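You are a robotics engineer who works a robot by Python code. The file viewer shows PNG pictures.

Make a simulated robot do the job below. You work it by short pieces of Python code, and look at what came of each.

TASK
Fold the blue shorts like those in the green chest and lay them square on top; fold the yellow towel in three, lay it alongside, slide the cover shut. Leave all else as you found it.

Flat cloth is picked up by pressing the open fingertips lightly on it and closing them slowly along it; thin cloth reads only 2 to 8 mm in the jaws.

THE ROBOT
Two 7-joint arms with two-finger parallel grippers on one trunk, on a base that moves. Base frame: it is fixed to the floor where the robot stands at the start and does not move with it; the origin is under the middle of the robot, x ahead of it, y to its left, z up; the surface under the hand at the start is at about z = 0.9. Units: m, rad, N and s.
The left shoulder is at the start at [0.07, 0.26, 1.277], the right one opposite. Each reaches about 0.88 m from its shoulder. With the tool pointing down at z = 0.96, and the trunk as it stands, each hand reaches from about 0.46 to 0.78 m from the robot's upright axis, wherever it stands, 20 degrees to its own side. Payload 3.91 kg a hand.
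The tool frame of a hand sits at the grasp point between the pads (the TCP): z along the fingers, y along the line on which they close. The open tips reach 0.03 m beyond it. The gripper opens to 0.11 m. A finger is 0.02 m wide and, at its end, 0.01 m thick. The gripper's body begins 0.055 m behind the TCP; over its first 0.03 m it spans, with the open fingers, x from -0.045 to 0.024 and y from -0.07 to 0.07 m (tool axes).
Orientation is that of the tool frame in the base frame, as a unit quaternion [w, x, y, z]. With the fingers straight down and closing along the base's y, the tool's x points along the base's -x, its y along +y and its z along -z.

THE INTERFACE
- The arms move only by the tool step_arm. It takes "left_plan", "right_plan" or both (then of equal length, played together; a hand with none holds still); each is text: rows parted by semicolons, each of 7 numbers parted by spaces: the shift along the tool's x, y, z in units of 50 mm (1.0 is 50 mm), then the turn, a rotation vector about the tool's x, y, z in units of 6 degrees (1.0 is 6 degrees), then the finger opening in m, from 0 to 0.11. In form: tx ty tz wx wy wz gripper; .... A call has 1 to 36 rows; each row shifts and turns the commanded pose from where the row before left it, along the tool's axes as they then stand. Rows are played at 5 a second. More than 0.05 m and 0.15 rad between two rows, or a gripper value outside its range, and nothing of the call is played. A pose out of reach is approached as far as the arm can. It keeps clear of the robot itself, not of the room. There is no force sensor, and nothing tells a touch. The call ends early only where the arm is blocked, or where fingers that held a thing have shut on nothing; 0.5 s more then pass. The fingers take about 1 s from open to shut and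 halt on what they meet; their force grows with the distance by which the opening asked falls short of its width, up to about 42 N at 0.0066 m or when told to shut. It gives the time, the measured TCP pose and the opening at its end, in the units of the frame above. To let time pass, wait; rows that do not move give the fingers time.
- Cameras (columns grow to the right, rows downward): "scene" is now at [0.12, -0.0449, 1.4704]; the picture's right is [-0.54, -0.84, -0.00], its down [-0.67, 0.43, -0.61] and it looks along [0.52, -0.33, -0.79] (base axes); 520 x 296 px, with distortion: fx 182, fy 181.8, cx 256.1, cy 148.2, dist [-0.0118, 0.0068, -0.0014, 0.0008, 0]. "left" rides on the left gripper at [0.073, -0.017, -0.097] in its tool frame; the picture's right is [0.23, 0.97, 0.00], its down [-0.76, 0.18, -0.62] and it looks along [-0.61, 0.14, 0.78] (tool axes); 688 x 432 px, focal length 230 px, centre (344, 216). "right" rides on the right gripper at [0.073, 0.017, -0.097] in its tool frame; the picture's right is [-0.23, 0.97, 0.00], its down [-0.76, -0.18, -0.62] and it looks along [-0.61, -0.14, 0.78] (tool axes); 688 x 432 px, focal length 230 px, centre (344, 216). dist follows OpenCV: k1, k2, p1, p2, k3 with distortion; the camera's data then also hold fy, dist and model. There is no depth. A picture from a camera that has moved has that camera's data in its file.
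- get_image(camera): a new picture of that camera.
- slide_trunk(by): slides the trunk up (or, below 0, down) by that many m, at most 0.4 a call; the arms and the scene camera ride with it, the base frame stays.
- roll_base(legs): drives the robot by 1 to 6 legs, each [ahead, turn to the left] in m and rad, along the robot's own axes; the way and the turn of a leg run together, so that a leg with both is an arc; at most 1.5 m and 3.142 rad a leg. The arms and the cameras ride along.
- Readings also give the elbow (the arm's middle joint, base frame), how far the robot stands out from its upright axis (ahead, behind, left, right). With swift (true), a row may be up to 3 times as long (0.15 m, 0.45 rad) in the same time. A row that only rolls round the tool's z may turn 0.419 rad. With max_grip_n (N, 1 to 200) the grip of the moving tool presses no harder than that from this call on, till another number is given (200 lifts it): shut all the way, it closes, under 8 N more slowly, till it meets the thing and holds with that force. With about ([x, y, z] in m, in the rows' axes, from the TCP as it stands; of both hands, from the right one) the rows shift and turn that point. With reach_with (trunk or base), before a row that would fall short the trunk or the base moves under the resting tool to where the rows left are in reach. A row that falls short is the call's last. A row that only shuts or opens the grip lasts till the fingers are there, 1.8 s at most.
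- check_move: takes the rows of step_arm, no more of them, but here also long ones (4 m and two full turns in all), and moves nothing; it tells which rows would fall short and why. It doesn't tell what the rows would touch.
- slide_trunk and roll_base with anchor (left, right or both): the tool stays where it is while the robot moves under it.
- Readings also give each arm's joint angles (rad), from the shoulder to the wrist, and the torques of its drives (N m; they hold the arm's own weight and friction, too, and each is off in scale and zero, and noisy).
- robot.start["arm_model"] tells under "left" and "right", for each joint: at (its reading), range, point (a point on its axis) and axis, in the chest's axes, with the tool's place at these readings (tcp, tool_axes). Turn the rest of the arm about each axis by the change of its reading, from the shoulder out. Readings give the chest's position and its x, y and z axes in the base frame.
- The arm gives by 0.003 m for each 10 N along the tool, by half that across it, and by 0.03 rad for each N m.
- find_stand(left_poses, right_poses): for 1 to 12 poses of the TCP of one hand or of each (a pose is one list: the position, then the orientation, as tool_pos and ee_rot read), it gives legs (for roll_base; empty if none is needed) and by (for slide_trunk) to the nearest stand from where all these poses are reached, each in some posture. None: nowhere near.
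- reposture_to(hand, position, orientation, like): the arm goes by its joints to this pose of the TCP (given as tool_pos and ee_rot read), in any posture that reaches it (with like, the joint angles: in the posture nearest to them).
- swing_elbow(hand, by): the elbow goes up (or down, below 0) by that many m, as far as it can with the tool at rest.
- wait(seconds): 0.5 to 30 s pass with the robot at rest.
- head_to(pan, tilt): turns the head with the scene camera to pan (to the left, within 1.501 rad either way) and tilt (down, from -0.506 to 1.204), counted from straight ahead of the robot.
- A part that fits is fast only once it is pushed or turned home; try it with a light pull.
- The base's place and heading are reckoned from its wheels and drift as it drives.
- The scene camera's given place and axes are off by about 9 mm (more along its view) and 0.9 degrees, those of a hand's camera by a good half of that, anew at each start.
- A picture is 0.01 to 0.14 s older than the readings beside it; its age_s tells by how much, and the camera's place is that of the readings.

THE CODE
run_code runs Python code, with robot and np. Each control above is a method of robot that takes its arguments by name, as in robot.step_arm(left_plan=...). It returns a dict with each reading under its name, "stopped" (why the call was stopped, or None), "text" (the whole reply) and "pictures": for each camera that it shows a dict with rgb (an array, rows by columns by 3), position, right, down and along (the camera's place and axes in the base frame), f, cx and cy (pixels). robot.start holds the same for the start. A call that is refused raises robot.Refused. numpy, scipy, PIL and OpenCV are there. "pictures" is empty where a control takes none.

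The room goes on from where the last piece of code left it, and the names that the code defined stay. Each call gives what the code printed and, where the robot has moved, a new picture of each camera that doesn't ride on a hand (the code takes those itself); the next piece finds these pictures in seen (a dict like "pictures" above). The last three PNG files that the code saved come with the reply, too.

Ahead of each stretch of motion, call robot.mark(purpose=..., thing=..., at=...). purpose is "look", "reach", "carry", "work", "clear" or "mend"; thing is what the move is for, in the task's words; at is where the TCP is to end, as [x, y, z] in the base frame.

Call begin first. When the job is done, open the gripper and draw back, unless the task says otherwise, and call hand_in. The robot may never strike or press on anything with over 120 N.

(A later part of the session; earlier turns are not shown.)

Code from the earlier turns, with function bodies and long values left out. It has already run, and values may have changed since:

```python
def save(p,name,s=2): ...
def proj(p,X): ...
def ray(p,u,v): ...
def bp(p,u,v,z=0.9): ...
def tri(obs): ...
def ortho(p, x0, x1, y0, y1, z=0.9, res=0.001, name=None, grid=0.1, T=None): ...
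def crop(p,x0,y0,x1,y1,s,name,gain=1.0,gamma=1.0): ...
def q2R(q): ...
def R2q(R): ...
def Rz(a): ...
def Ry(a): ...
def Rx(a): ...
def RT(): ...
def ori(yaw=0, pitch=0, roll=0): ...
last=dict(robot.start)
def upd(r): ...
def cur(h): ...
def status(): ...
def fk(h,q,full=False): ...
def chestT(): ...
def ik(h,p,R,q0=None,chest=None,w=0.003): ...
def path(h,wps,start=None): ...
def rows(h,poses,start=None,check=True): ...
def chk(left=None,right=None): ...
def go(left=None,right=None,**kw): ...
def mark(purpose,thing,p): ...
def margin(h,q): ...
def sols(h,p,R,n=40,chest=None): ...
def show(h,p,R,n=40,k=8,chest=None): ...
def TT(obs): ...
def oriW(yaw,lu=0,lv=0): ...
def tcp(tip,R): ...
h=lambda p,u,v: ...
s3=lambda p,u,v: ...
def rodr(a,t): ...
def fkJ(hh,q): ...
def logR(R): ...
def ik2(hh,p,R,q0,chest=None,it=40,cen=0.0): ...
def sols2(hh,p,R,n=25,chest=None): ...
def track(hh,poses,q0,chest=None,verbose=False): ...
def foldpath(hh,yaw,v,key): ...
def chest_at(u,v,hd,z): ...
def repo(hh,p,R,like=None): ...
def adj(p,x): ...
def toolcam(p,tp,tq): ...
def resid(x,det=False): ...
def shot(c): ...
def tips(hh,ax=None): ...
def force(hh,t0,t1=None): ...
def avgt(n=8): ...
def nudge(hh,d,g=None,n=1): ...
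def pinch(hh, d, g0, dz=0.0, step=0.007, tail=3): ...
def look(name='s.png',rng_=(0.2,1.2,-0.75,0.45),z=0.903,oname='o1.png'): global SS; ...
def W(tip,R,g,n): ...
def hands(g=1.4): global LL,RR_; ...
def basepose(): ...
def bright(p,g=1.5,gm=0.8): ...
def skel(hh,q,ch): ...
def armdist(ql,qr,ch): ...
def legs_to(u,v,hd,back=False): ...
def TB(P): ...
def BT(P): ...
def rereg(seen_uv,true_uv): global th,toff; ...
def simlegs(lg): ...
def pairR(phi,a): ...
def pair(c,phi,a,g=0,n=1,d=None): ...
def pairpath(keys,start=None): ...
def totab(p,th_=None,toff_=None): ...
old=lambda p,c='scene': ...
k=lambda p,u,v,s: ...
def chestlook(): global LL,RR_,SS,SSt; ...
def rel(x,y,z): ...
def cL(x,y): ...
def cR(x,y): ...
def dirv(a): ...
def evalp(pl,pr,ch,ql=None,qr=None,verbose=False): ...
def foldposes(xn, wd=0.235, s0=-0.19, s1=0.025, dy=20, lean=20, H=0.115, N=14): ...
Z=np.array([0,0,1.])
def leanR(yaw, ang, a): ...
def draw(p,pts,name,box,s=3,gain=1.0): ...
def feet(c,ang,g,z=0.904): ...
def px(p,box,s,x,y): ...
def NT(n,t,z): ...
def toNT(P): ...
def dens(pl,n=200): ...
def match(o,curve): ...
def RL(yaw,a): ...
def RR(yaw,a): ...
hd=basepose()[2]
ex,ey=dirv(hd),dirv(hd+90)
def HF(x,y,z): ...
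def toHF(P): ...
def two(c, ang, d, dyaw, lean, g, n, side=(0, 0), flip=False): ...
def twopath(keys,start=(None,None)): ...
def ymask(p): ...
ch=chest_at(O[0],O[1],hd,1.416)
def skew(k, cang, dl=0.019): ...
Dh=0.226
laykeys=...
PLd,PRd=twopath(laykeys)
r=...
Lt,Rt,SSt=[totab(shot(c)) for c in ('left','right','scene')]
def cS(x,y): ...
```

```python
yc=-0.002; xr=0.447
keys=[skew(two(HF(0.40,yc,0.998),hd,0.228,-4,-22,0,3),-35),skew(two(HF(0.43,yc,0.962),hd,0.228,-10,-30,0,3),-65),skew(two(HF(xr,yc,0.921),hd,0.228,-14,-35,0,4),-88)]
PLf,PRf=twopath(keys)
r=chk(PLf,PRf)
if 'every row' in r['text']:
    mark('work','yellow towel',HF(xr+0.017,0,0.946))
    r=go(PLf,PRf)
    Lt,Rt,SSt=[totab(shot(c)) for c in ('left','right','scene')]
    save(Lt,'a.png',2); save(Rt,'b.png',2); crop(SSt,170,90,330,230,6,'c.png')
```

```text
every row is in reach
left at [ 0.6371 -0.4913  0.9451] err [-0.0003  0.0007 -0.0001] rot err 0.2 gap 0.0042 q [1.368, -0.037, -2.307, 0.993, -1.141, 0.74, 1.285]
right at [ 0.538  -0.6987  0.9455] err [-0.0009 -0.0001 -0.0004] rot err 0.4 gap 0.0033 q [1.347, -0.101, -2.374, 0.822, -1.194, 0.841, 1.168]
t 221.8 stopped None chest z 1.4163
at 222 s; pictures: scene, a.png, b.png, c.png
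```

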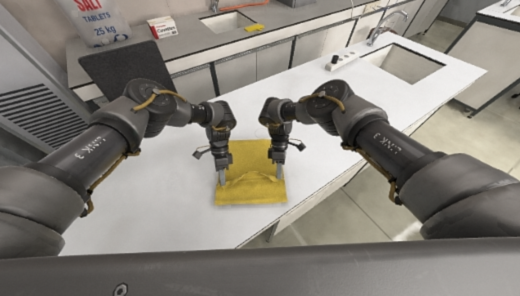

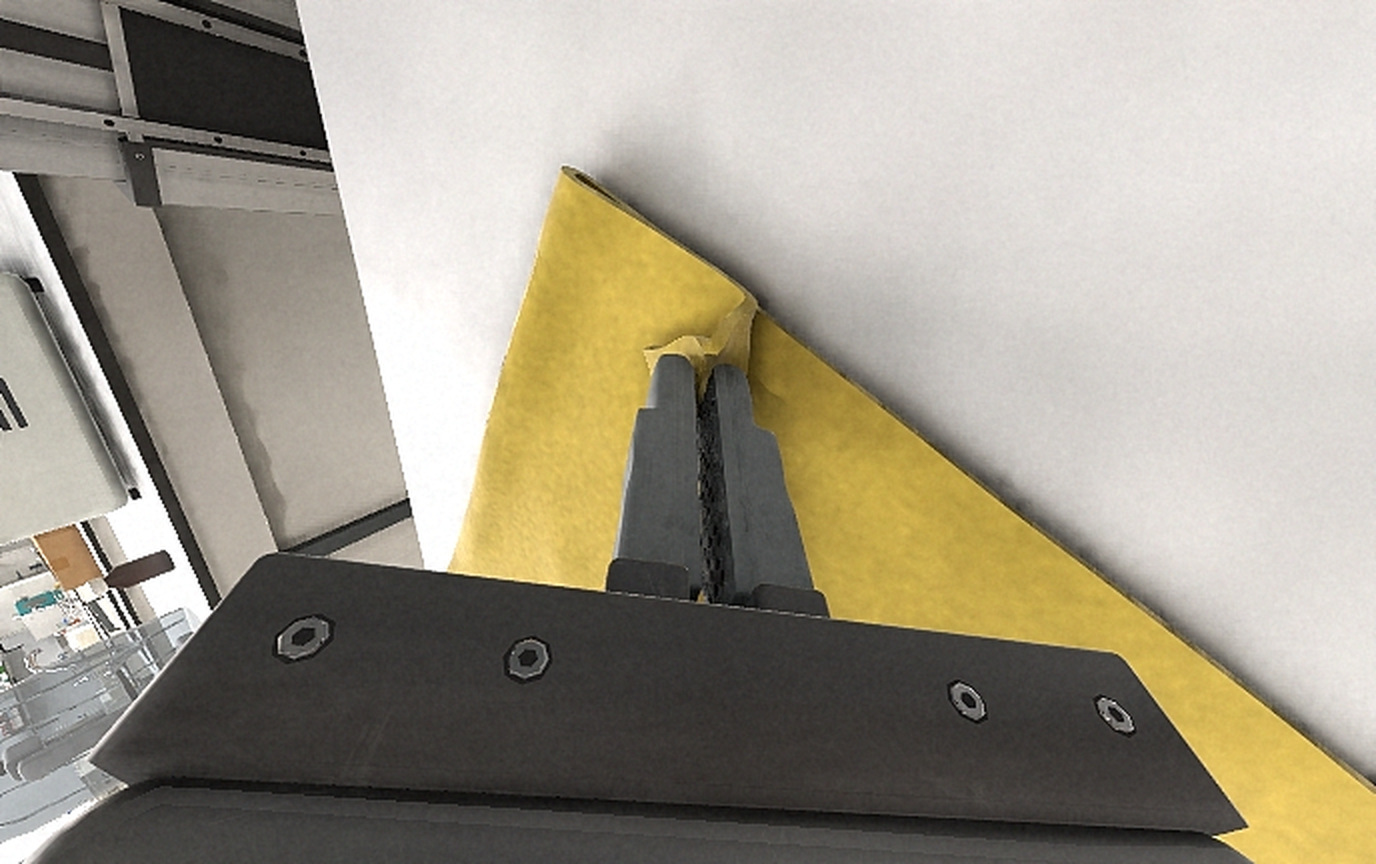

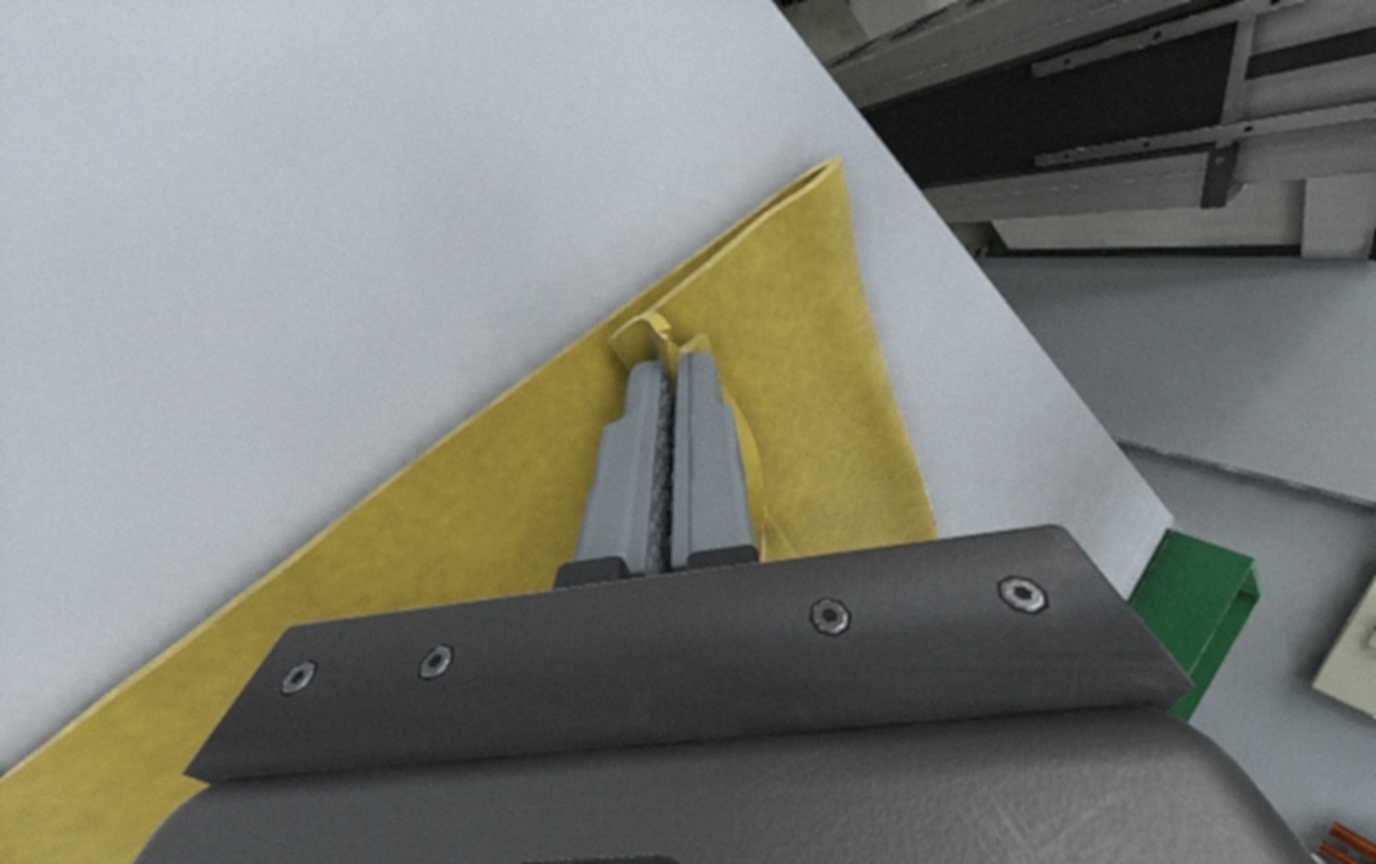

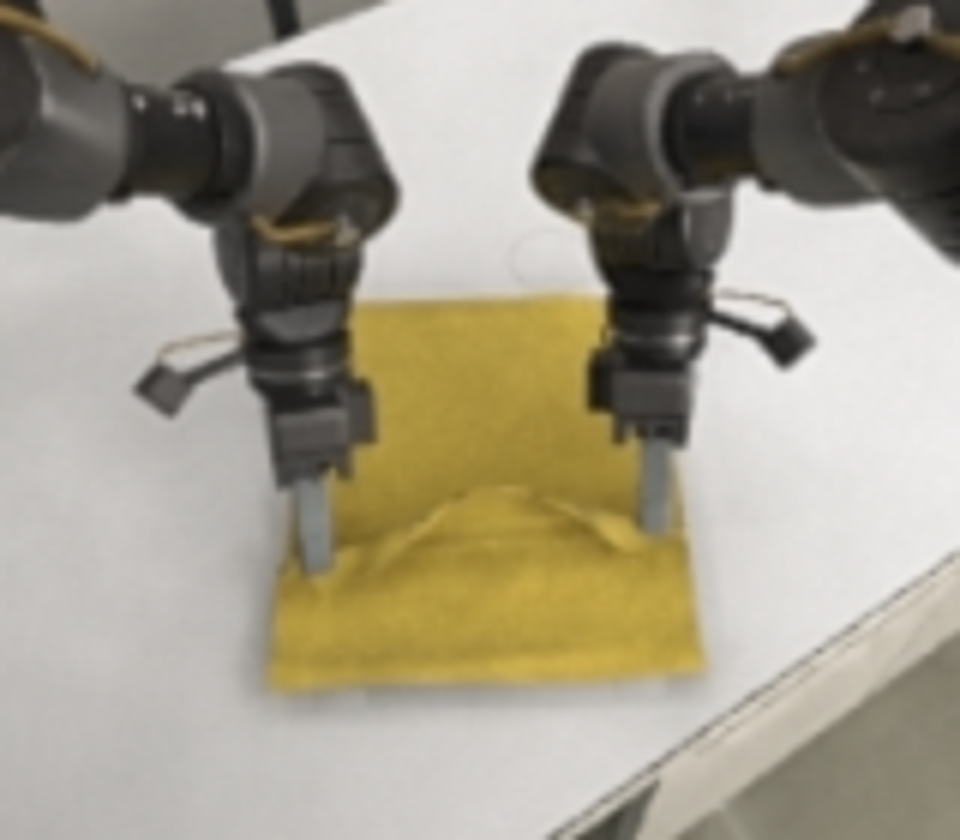

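```python
mark('reach','yellow towel',HF(0.64,0,0.98))
keys=[skew(two(HF(xr+0.002,yc,0.928),hd,0.228,-14,-35,0.028,4),-88),skew(two(HF(0.515,yc,0.929),hd,0.235,-16,-18,0.03,5),-88,0.012),two(HF(0.58,yc,0.95),hd,0.24,-22,-6,0.036,4),two(HF(0.635,yc,0.955),hd,0.244,-26,0,0.038,4)]
PLf,PRf=twopath(keys)
r=chk(PLf,PRf)
if 'every row' in r['text']:
    r=go(PLf,PRf)
    Lt,Rt,SSt=[totab(shot(c)) for c in ('left','right','scene')]
    save(Lt,'a.png',2); save(Rt,'b.png',2); crop(SSt,170,90,330,230,6,'c.png')
```

```text
every row is in reach
left at [ 0.7972 -0.5752  0.9857] err [0.0001 0.0007 0.0007] rot err 0.3 gap 0.0378 q [1.452, -0.014, -2.182, 0.812, -1.03, 0.312, 1.407]
right at [ 0.6747 -0.7872  0.9848] err [ 0.0006 -0.0005 -0.0002] rot err 0.3 gap 0.036 q [1.459, -0.014, -2.21, 0.815, -1.007, 0.332, 1.419]
t 226.7 stopped None chest z 1.4168
at 227 s; pictures: scene, a.png, b.png, c.png
```

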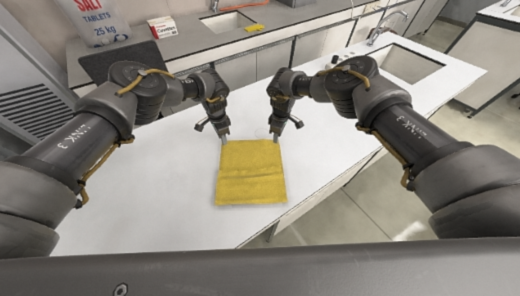

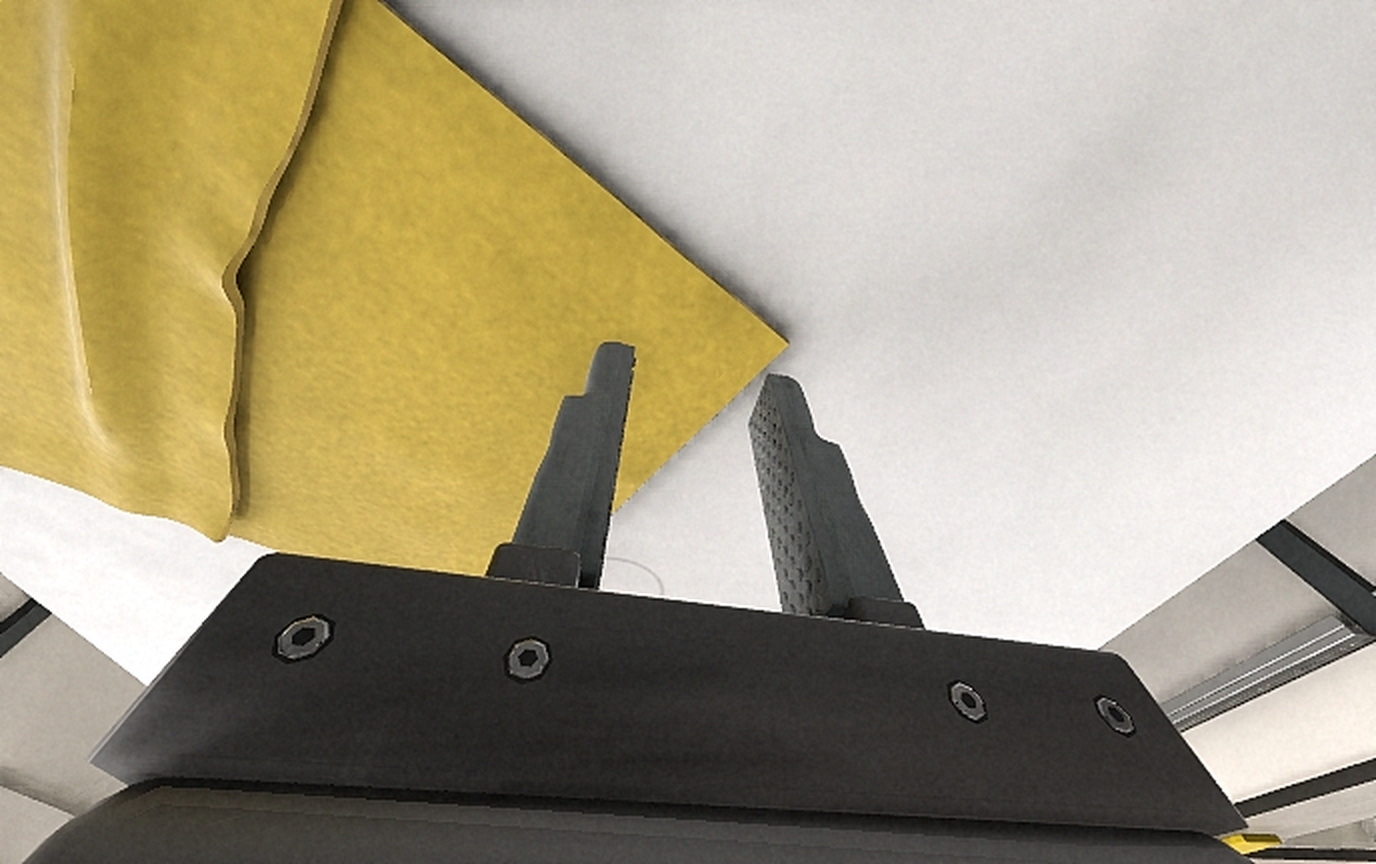

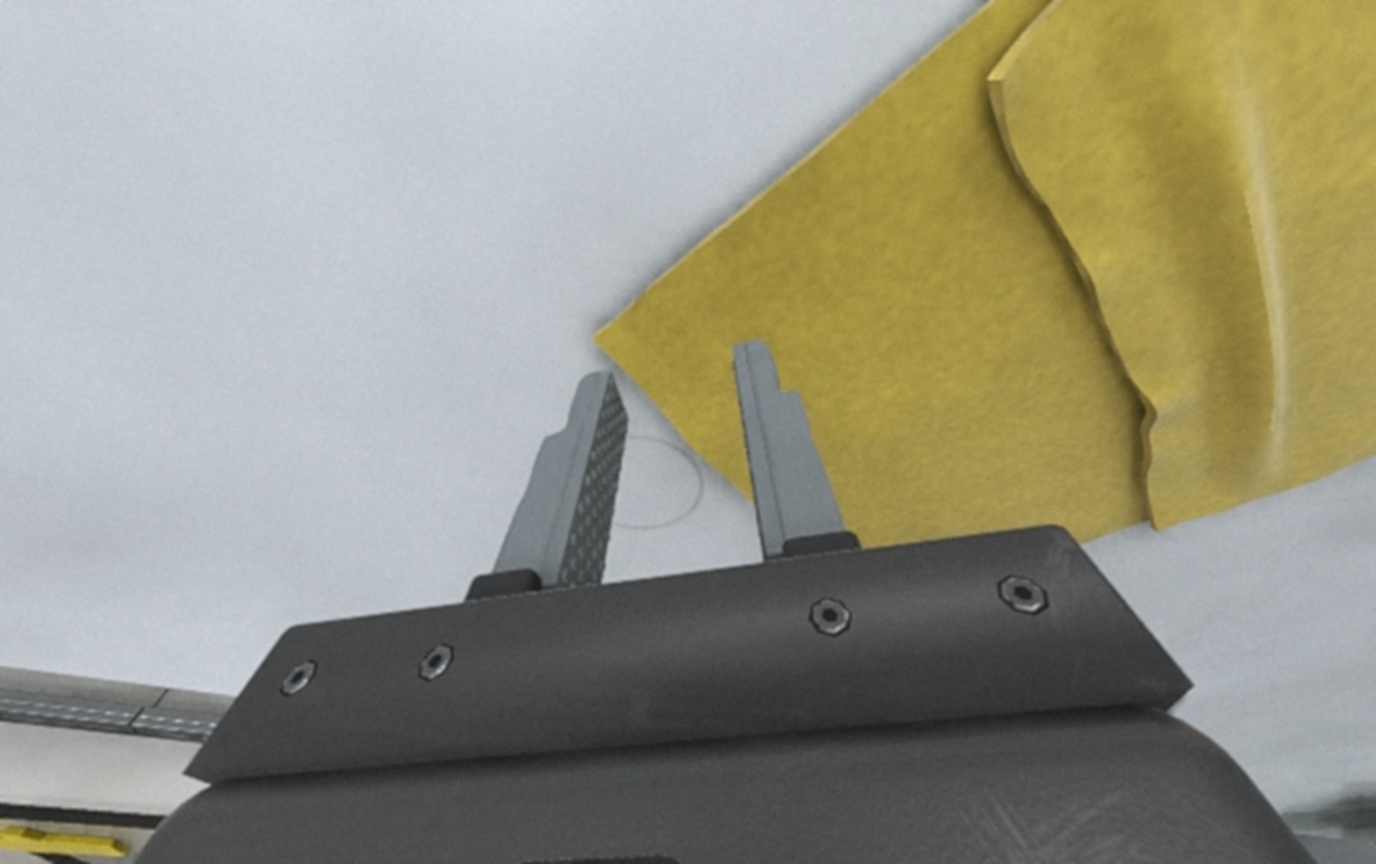

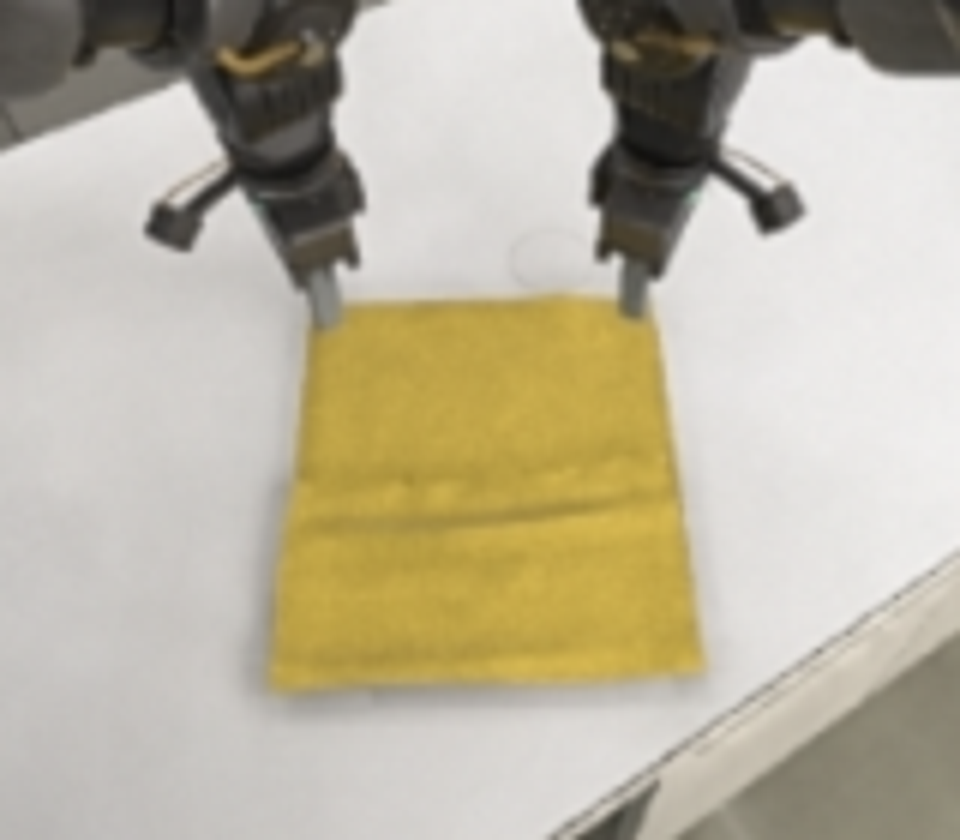

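```python
def cS(x,y): return px(SSt,(170,90),6,x,y)
Df=bp(*h(Lt,790,343),0.904); Af=bp(*h(Rt,593,339),0.904); print('far corners',toHF(Df).round(4),toHF(Af).round(4))
print('held corner R',toHF(tri([h(Rt,990,78),h(Lt,222,541)])[0]).round(4), toHF(bp(*h(Rt,990,78),0.912)).round(4))
print('held corner L',toHF(bp(*h(Rt,1156,530),0.91)).round(4))
for q in [(333,0),(295,135),(235,250),(222,280),(234,330),(224,435),(228,520)]: print('L edge',toHF(bp(*h(Lt,*q),0.909)).round(3))
for q in [(1015,155),(1048,205),(1095,290),(1155,410),(1150,490)]: print('R edge',toHF(bp(*h(Rt,*q),0.909)).round(3))
print('kink',toHF(tri([h(Lt,222,280),h(Rt,1155,412)])[0]).round(4))
for z in (0.912,0.916,0.92): print('ridge',z,toHF(bp(*h(Lt,72,300),z)).round(3),toHF(bp(*h(Rt,1276,330),z)).round(3),toHF(bp(*cS(480,521),z)).round(3))
print('fold',[toHF(bp(*cS(*q),0.912)).round(3) for q in [(270,692),(490,686),(706,672)]])
```

```text
far corners [0.6707 0.1372 0.904 ] [ 0.6691 -0.1398  0.904 ]
held corner R [ 0.5198 -0.1284  0.9166] [ 0.52   -0.1271  0.912 ]
held corner L [0.5106 0.1335 0.91  ]
L edge [0.505 0.131 0.909]
L edge [0.503 0.092 0.909]
L edge [0.495 0.042 0.909]
L edge [0.493 0.027 0.909]
L edge [0.499 0.007 0.909]
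L edge [ 0.504 -0.056  0.909]
L edge [ 0.514 -0.122  0.909]
R edge [ 0.519 -0.102  0.909]
R edge [ 0.514 -0.08   0.909]
R edge [ 0.508 -0.037  0.909]
R edge [0.499 0.04  0.909]
R edge [0.508 0.097 0.909]
kink [0.4997 0.0341 0.9158]
ridge 0.912 [ 0.454 -0.013  0.912] [0.459 0.022 0.912] [0.473 0.004 0.912]
ridge 0.916 [ 0.457 -0.009  0.916] [0.462 0.017 0.916] [0.471 0.004 0.916]
ridge 0.92 [ 0.46  -0.004  0.92 ] [0.465 0.012 0.92 ] [0.469 0.004 0.92 ]
fold [array([0.359, 0.139, 0.912]), array([0.357, 0.001, 0.912]), array([ 0.359, -0.137,  0.912])]
at 227 s; pictures: none, as the robot has not moved
```

```python
dl,dr=dirv(hd+206),dirv(hd+154)
pl_=Df+0.011*dirv(hd+225)+0.024*dl; pr_=Af+0.011*dirv(hd+135)+0.024*dr; pl_[2]=pr_[2]=0.9018
RLf,RRt=oriW(hd+296),oriW(hd+64)
mark('reach','yellow towel',tcp((pl_+pr_)/2,RLf))
tl0,tr0=last['left_joint torques'],last['right_joint torques']
PL=path('left',[W(pl_+[0,0,0.014],RLf,0.039,3),W(pl_,RLf,0.039,3)]); PR=path('right',[W(pr_+[0,0,0.014],RRt,0.039,3),W(pr_,RRt,0.039,3)])
r=go(PL,PR); print(force('left',tl0),force('right',tr0))
Lt,Rt=[totab(shot(c)) for c in ('left','right')]
draw(Lt,[],'a.png',(200,60,500,280),3); draw(Rt,[],'b.png',(200,60,500,280),3,1.3)
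```

```text
left at [ 0.8019 -0.5804  0.9339] err [-0.0001 -0.0003  0.0021] rot err 0.3 gap 0.0378 q [1.309, -0.138, -2.323, 0.483, -0.948, 0.456, 1.325]
right at [ 0.6798 -0.7873  0.9339] err [ 0.0002 -0.0003  0.0021] rot err 0.3 gap 0.039 q [1.321, -0.122, -2.323, 0.527, -0.935, 0.442, 1.353]
t 228.4 stopped None chest z 1.4169
[-1.6  1.6  6.9] [-1.4  0.8  6.5]
at 228 s; pictures: scene, a.png, b.png
```

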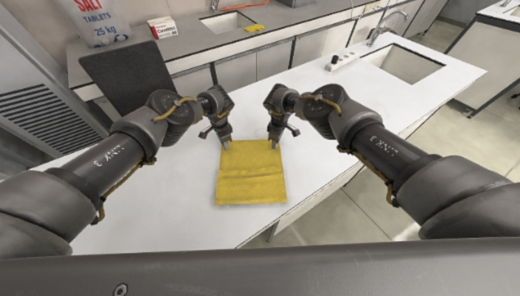

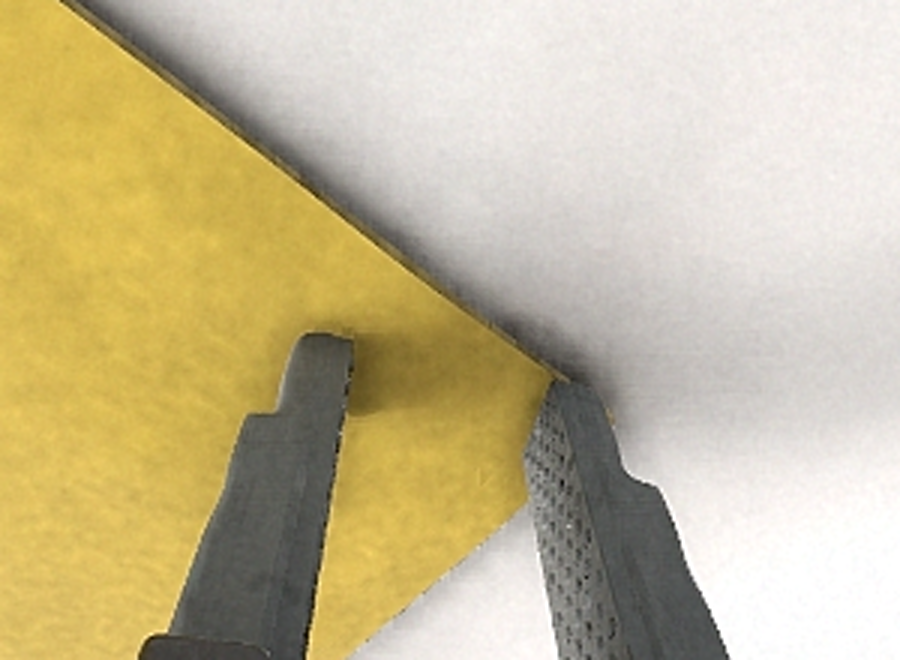

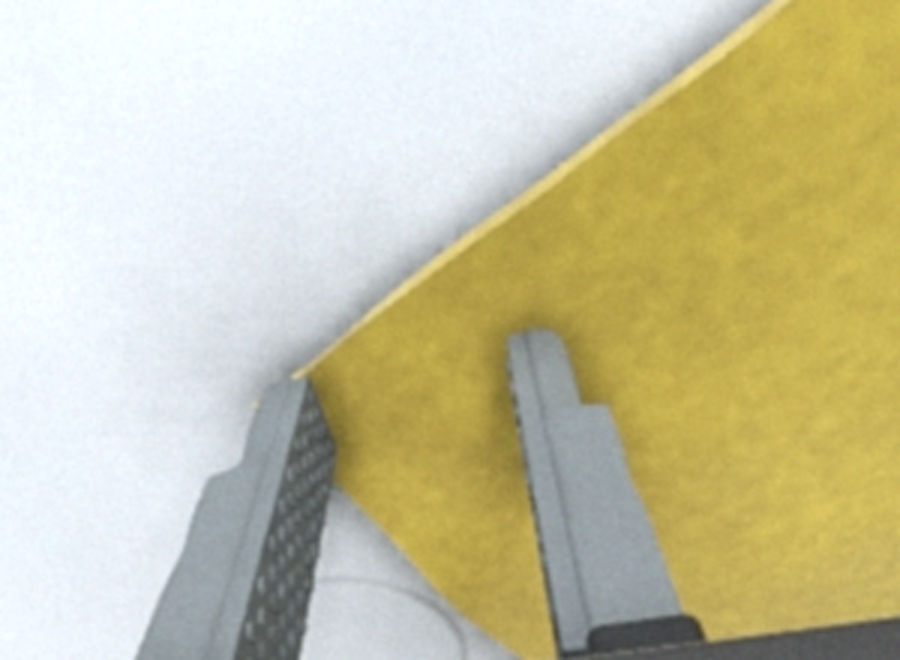

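```python
mark('work','yellow towel',HF(0.43,0,0.955))
PL=pinch('left',dl,0.039,dz=-0.001,step=0.0066,tail=2); PR=pinch('right',dr,0.039,dz=-0.001,step=0.0066,tail=2)
keys=[two(HF(0.605,yc,0.955),hd,0.228,-22,4,0,3),two(HF(0.56,yc,0.995),hd,0.228,-12,10,0,3),two(HF(0.505,yc,1.003),hd,0.228,0,17,0,3),two(HF(0.462,yc,0.972),hd,0.228,8,24,0,3),two(HF(0.44,yc,0.929),hd,0.228,12,28,0,4)]
a,b=twopath(keys,(PL[-1],PR[-1]))
print(evalp(a,b,ch)); r=chk(PL+a,PR+b)
if 'every row' in r['text']:
    r=go(PL,PR)
    if min(r['left_finger_gap'],r['right_finger_gap'])>0.002:
        a,b=twopath(keys); r=go(a,b)
    Lt,Rt,SSt=[totab(shot(c)) for c in ('left','right','scene')]
    save(Lt,'a.png',2); save(Rt,'b.png',2); crop(SSt,170,90,330,230,6,'c.png')
```

```text
({'eL': 0.0, 'eR': 0.0, 'mL': 0.289, 'mR': 0.293, 'd': 0.186}, array([ 1.36402176,  0.09888391, -2.2368686 ,  1.97060073, -1.17692653, -0.91276828,  1.71815754]), array([ 1.3625474 ,  0.11404655, -2.23482314,  1.977467  , -1.17277774, -0.91952957,  1.70577503]))
every row is in reach
left at [ 0.7857 -0.58    0.9348] err [ 0.0013 -0.0009  0.0019] rot err 0.4 gap 0.0069 q [1.337, -0.077, -2.215, 0.658, -0.972, 0.307, 1.361]
right at [ 0.6706 -0.7733  0.9338] err [ 0.0006 -0.0005  0.0009] rot err 0.5 gap 0.0042 q [1.347, -0.061, -2.225, 0.703, -0.951, 0.298, 1.396]
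t 230.0 stopped None chest z 1.4168
left at [ 0.6117 -0.4776  0.9531] err [-0.0008 -0.0001 -0.0024] rot err 0.8 gap 0.0045 q [1.374, 0.082, -2.262, 1.974, -1.166, -0.899, 1.745]
right at [ 0.4968 -0.6747  0.9541] err [-0.0008 -0.0003 -0.0014] rot err 0.4 gap 0.0042 q [1.36, 0.108, -2.238, 1.983, -1.18, -0.92, 1.723]
t 234.2 stopped None chest z 1.4158
at 234 s; pictures: scene, a.png, b.png, c.png
```

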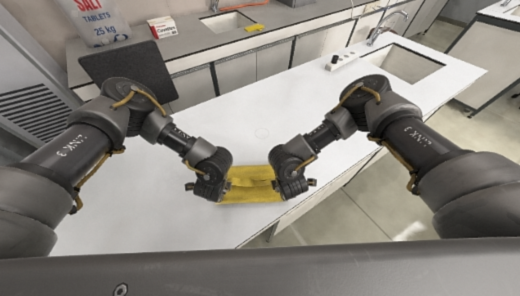

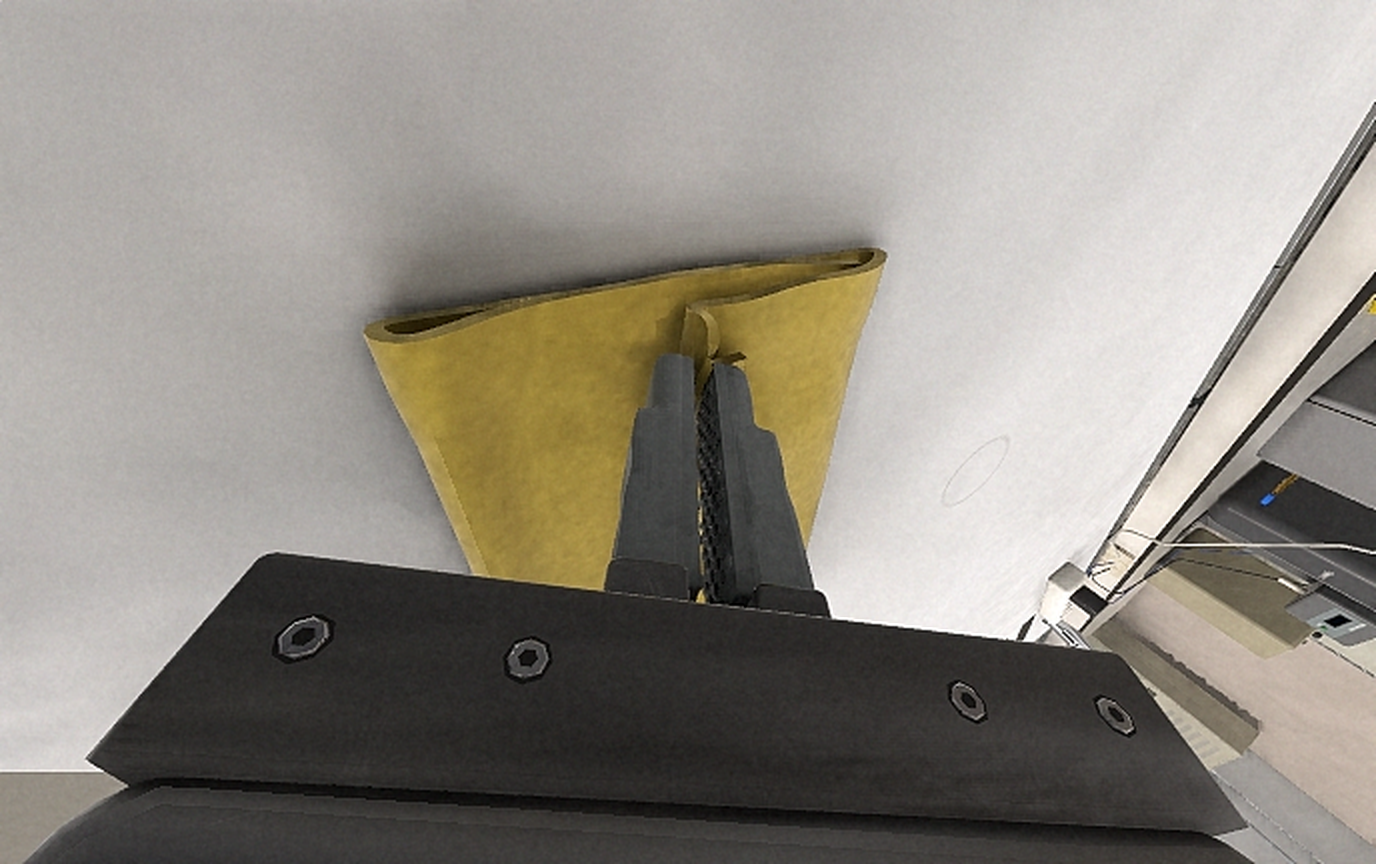

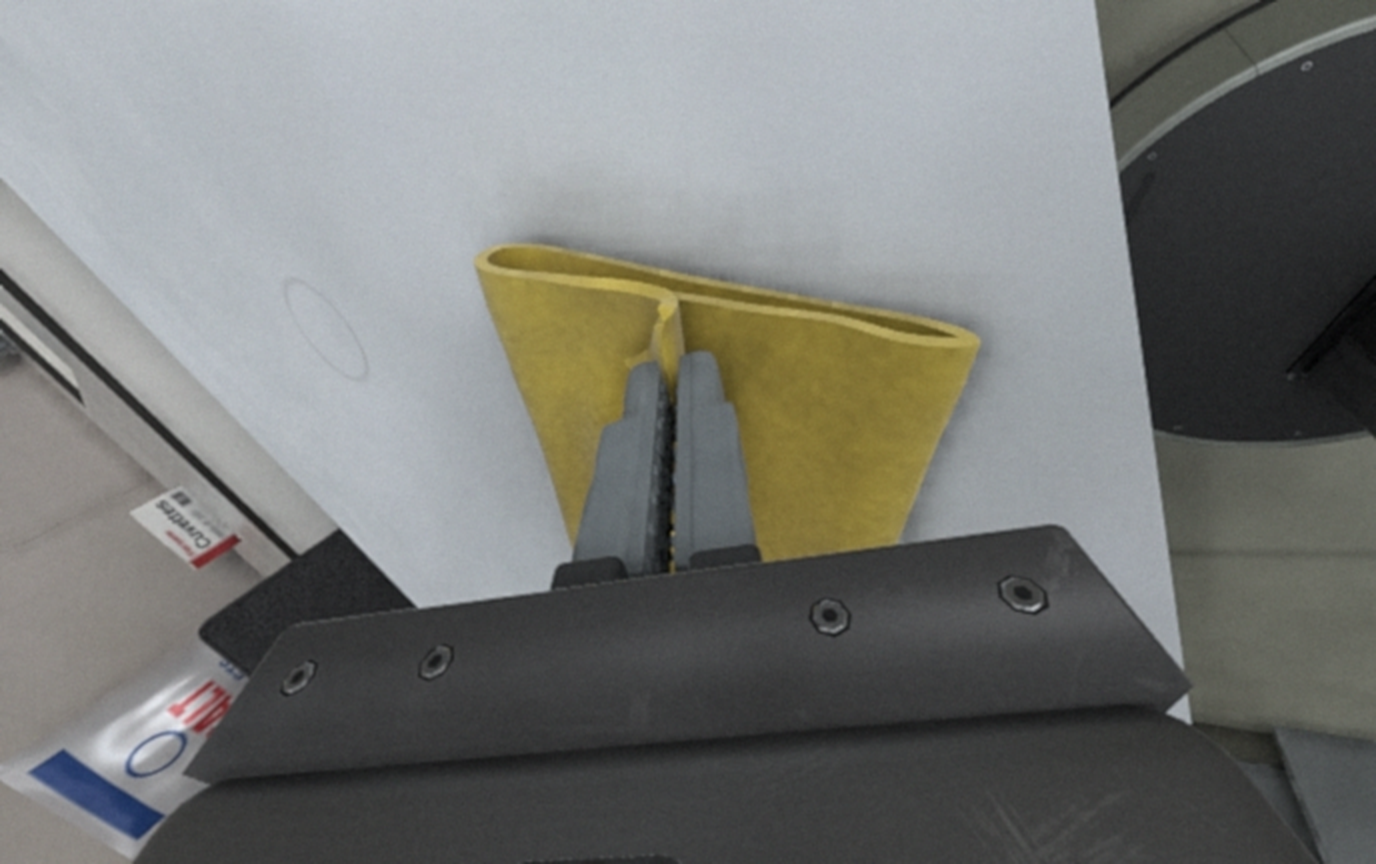

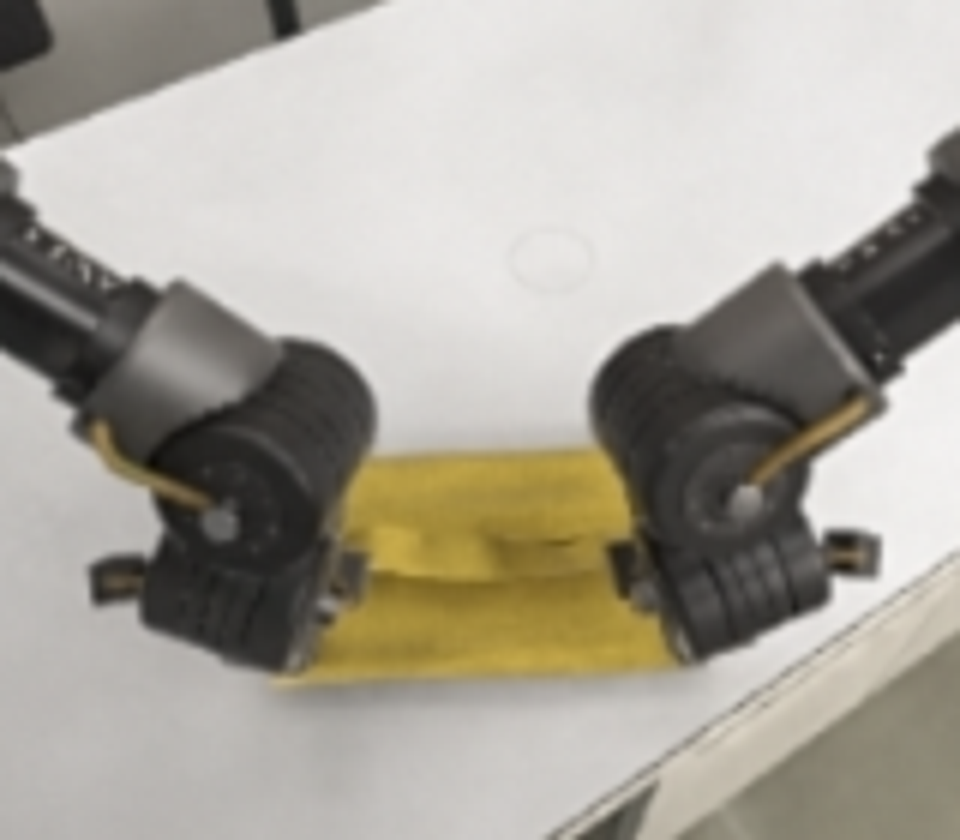

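```python
print('fold2',toHF(bp(*h(Lt,886,256),0.913)).round(4),toHF(bp(*h(Rt,476,264),0.913)).round(4),toHF(bp(*cS(490,453),0.918)).round(4))
print('fold1',toHF(bp(*h(Lt,364,331),0.912)).round(4),toHF(bp(*h(Rt,980,341),0.912)).round(4))
print('inner corner L',toHF(bp(*h(Lt,862,258),0.908)).round(4))
crop(SSt,215,155,290,210,14,'c.png')
```

```text
fold2 [0.521 0.138 0.913] [ 0.5339 -0.1369  0.913 ] [ 0.5228 -0.0053  0.918 ]
fold1 [0.3628 0.1406 0.912 ] [ 0.3653 -0.1413  0.912 ]
inner corner L [0.515  0.1366 0.908 ]
at 234 s; pictures: c.png
```

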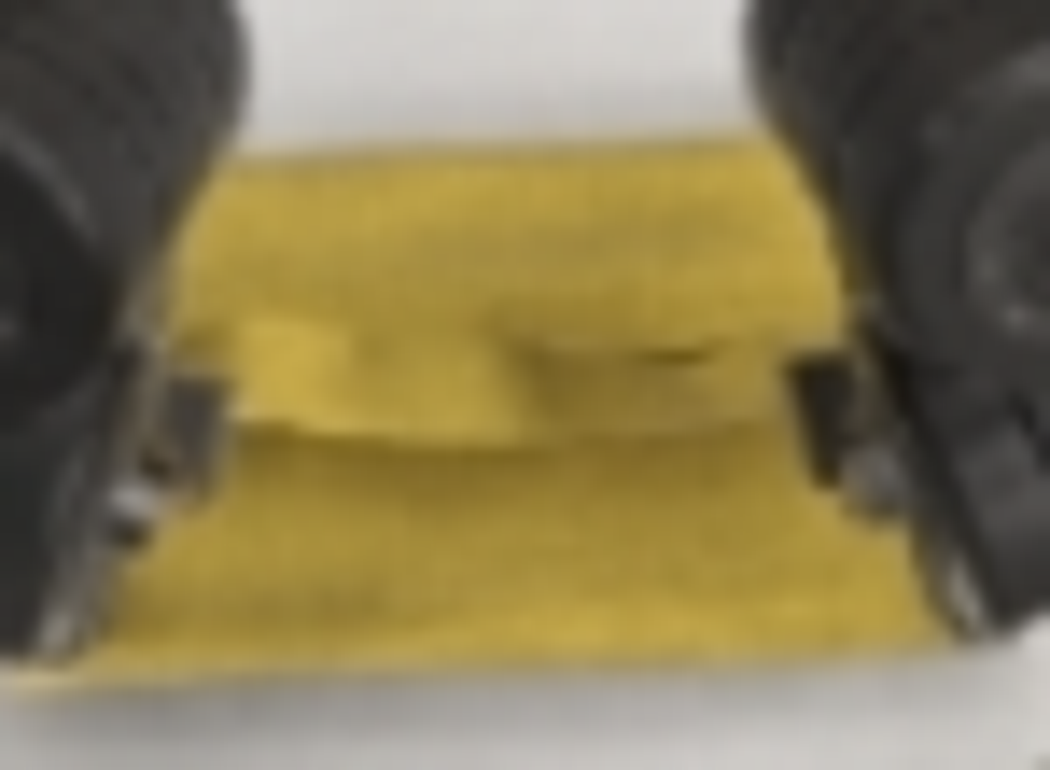

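```python
mark('work','yellow towel',HF(0.38,0,0.965))
def offs(k,d): return ((k[0][0]+ex*d/2,)+k[0][1:],(k[1][0]-ex*d/2,)+k[1][1:])
keys=[offs(two(HF(0.429,yc,0.927),hd,0.231,17,29,0,3),0.010),offs(two(HF(0.427,yc,0.933),hd,0.231,17,28,0.028,4),0.010),two(HF(0.372,yc,0.936),hd,0.232,16,8,0.03,5),two(HF(0.385,yc,0.975),hd,0.234,10,0,0.038,3),two(HF(0.475,yc,0.975),hd,0.234,0,0,0.046,5)]
a,b=twopath(keys)
print(evalp(a,b,ch)); r=chk(a,b)
if 'every row' in r['text']:
    r=go(a,b)
    Lt,Rt,SSt=[totab(shot(c)) for c in ('left','right','scene')]
    save(Lt,'a.png',2); save(Rt,'b.png',2); crop(SSt,200,140,305,220,10,'c.png')
```

```text
({'eL': 0.0, 'eR': 0.0, 'mL': 0.246, 'mR': 0.221, 'd': 0.177}, array([ 1.54640401,  0.2116348 , -2.10028035,  1.71322985, -1.04377577, -0.09597436,  1.48220206]), array([ 1.54666318,  0.22292504, -2.10050128,  1.71881076, -1.04353882, -0.09847864,  1.47553188]))
every row is in reach
left at [ 0.6564 -0.4999  1.0054] err [ 0.     -0.0002  0.0004] rot err 0.3 gap 0.0471 q [1.532, 0.225, -2.068, 1.731, -1.073, -0.119, 1.485]
right at [ 0.5382 -0.702   1.005 ] err [-0.0002 -0.0003  0.    ] rot err 0.4 gap 0.0456 q [1.511, 0.243, -2.032, 1.724, -1.108, -0.124, 1.461]
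t 239.2 stopped None chest z 1.415
at 239 s; pictures: scene, a.png, b.png, c.png
```

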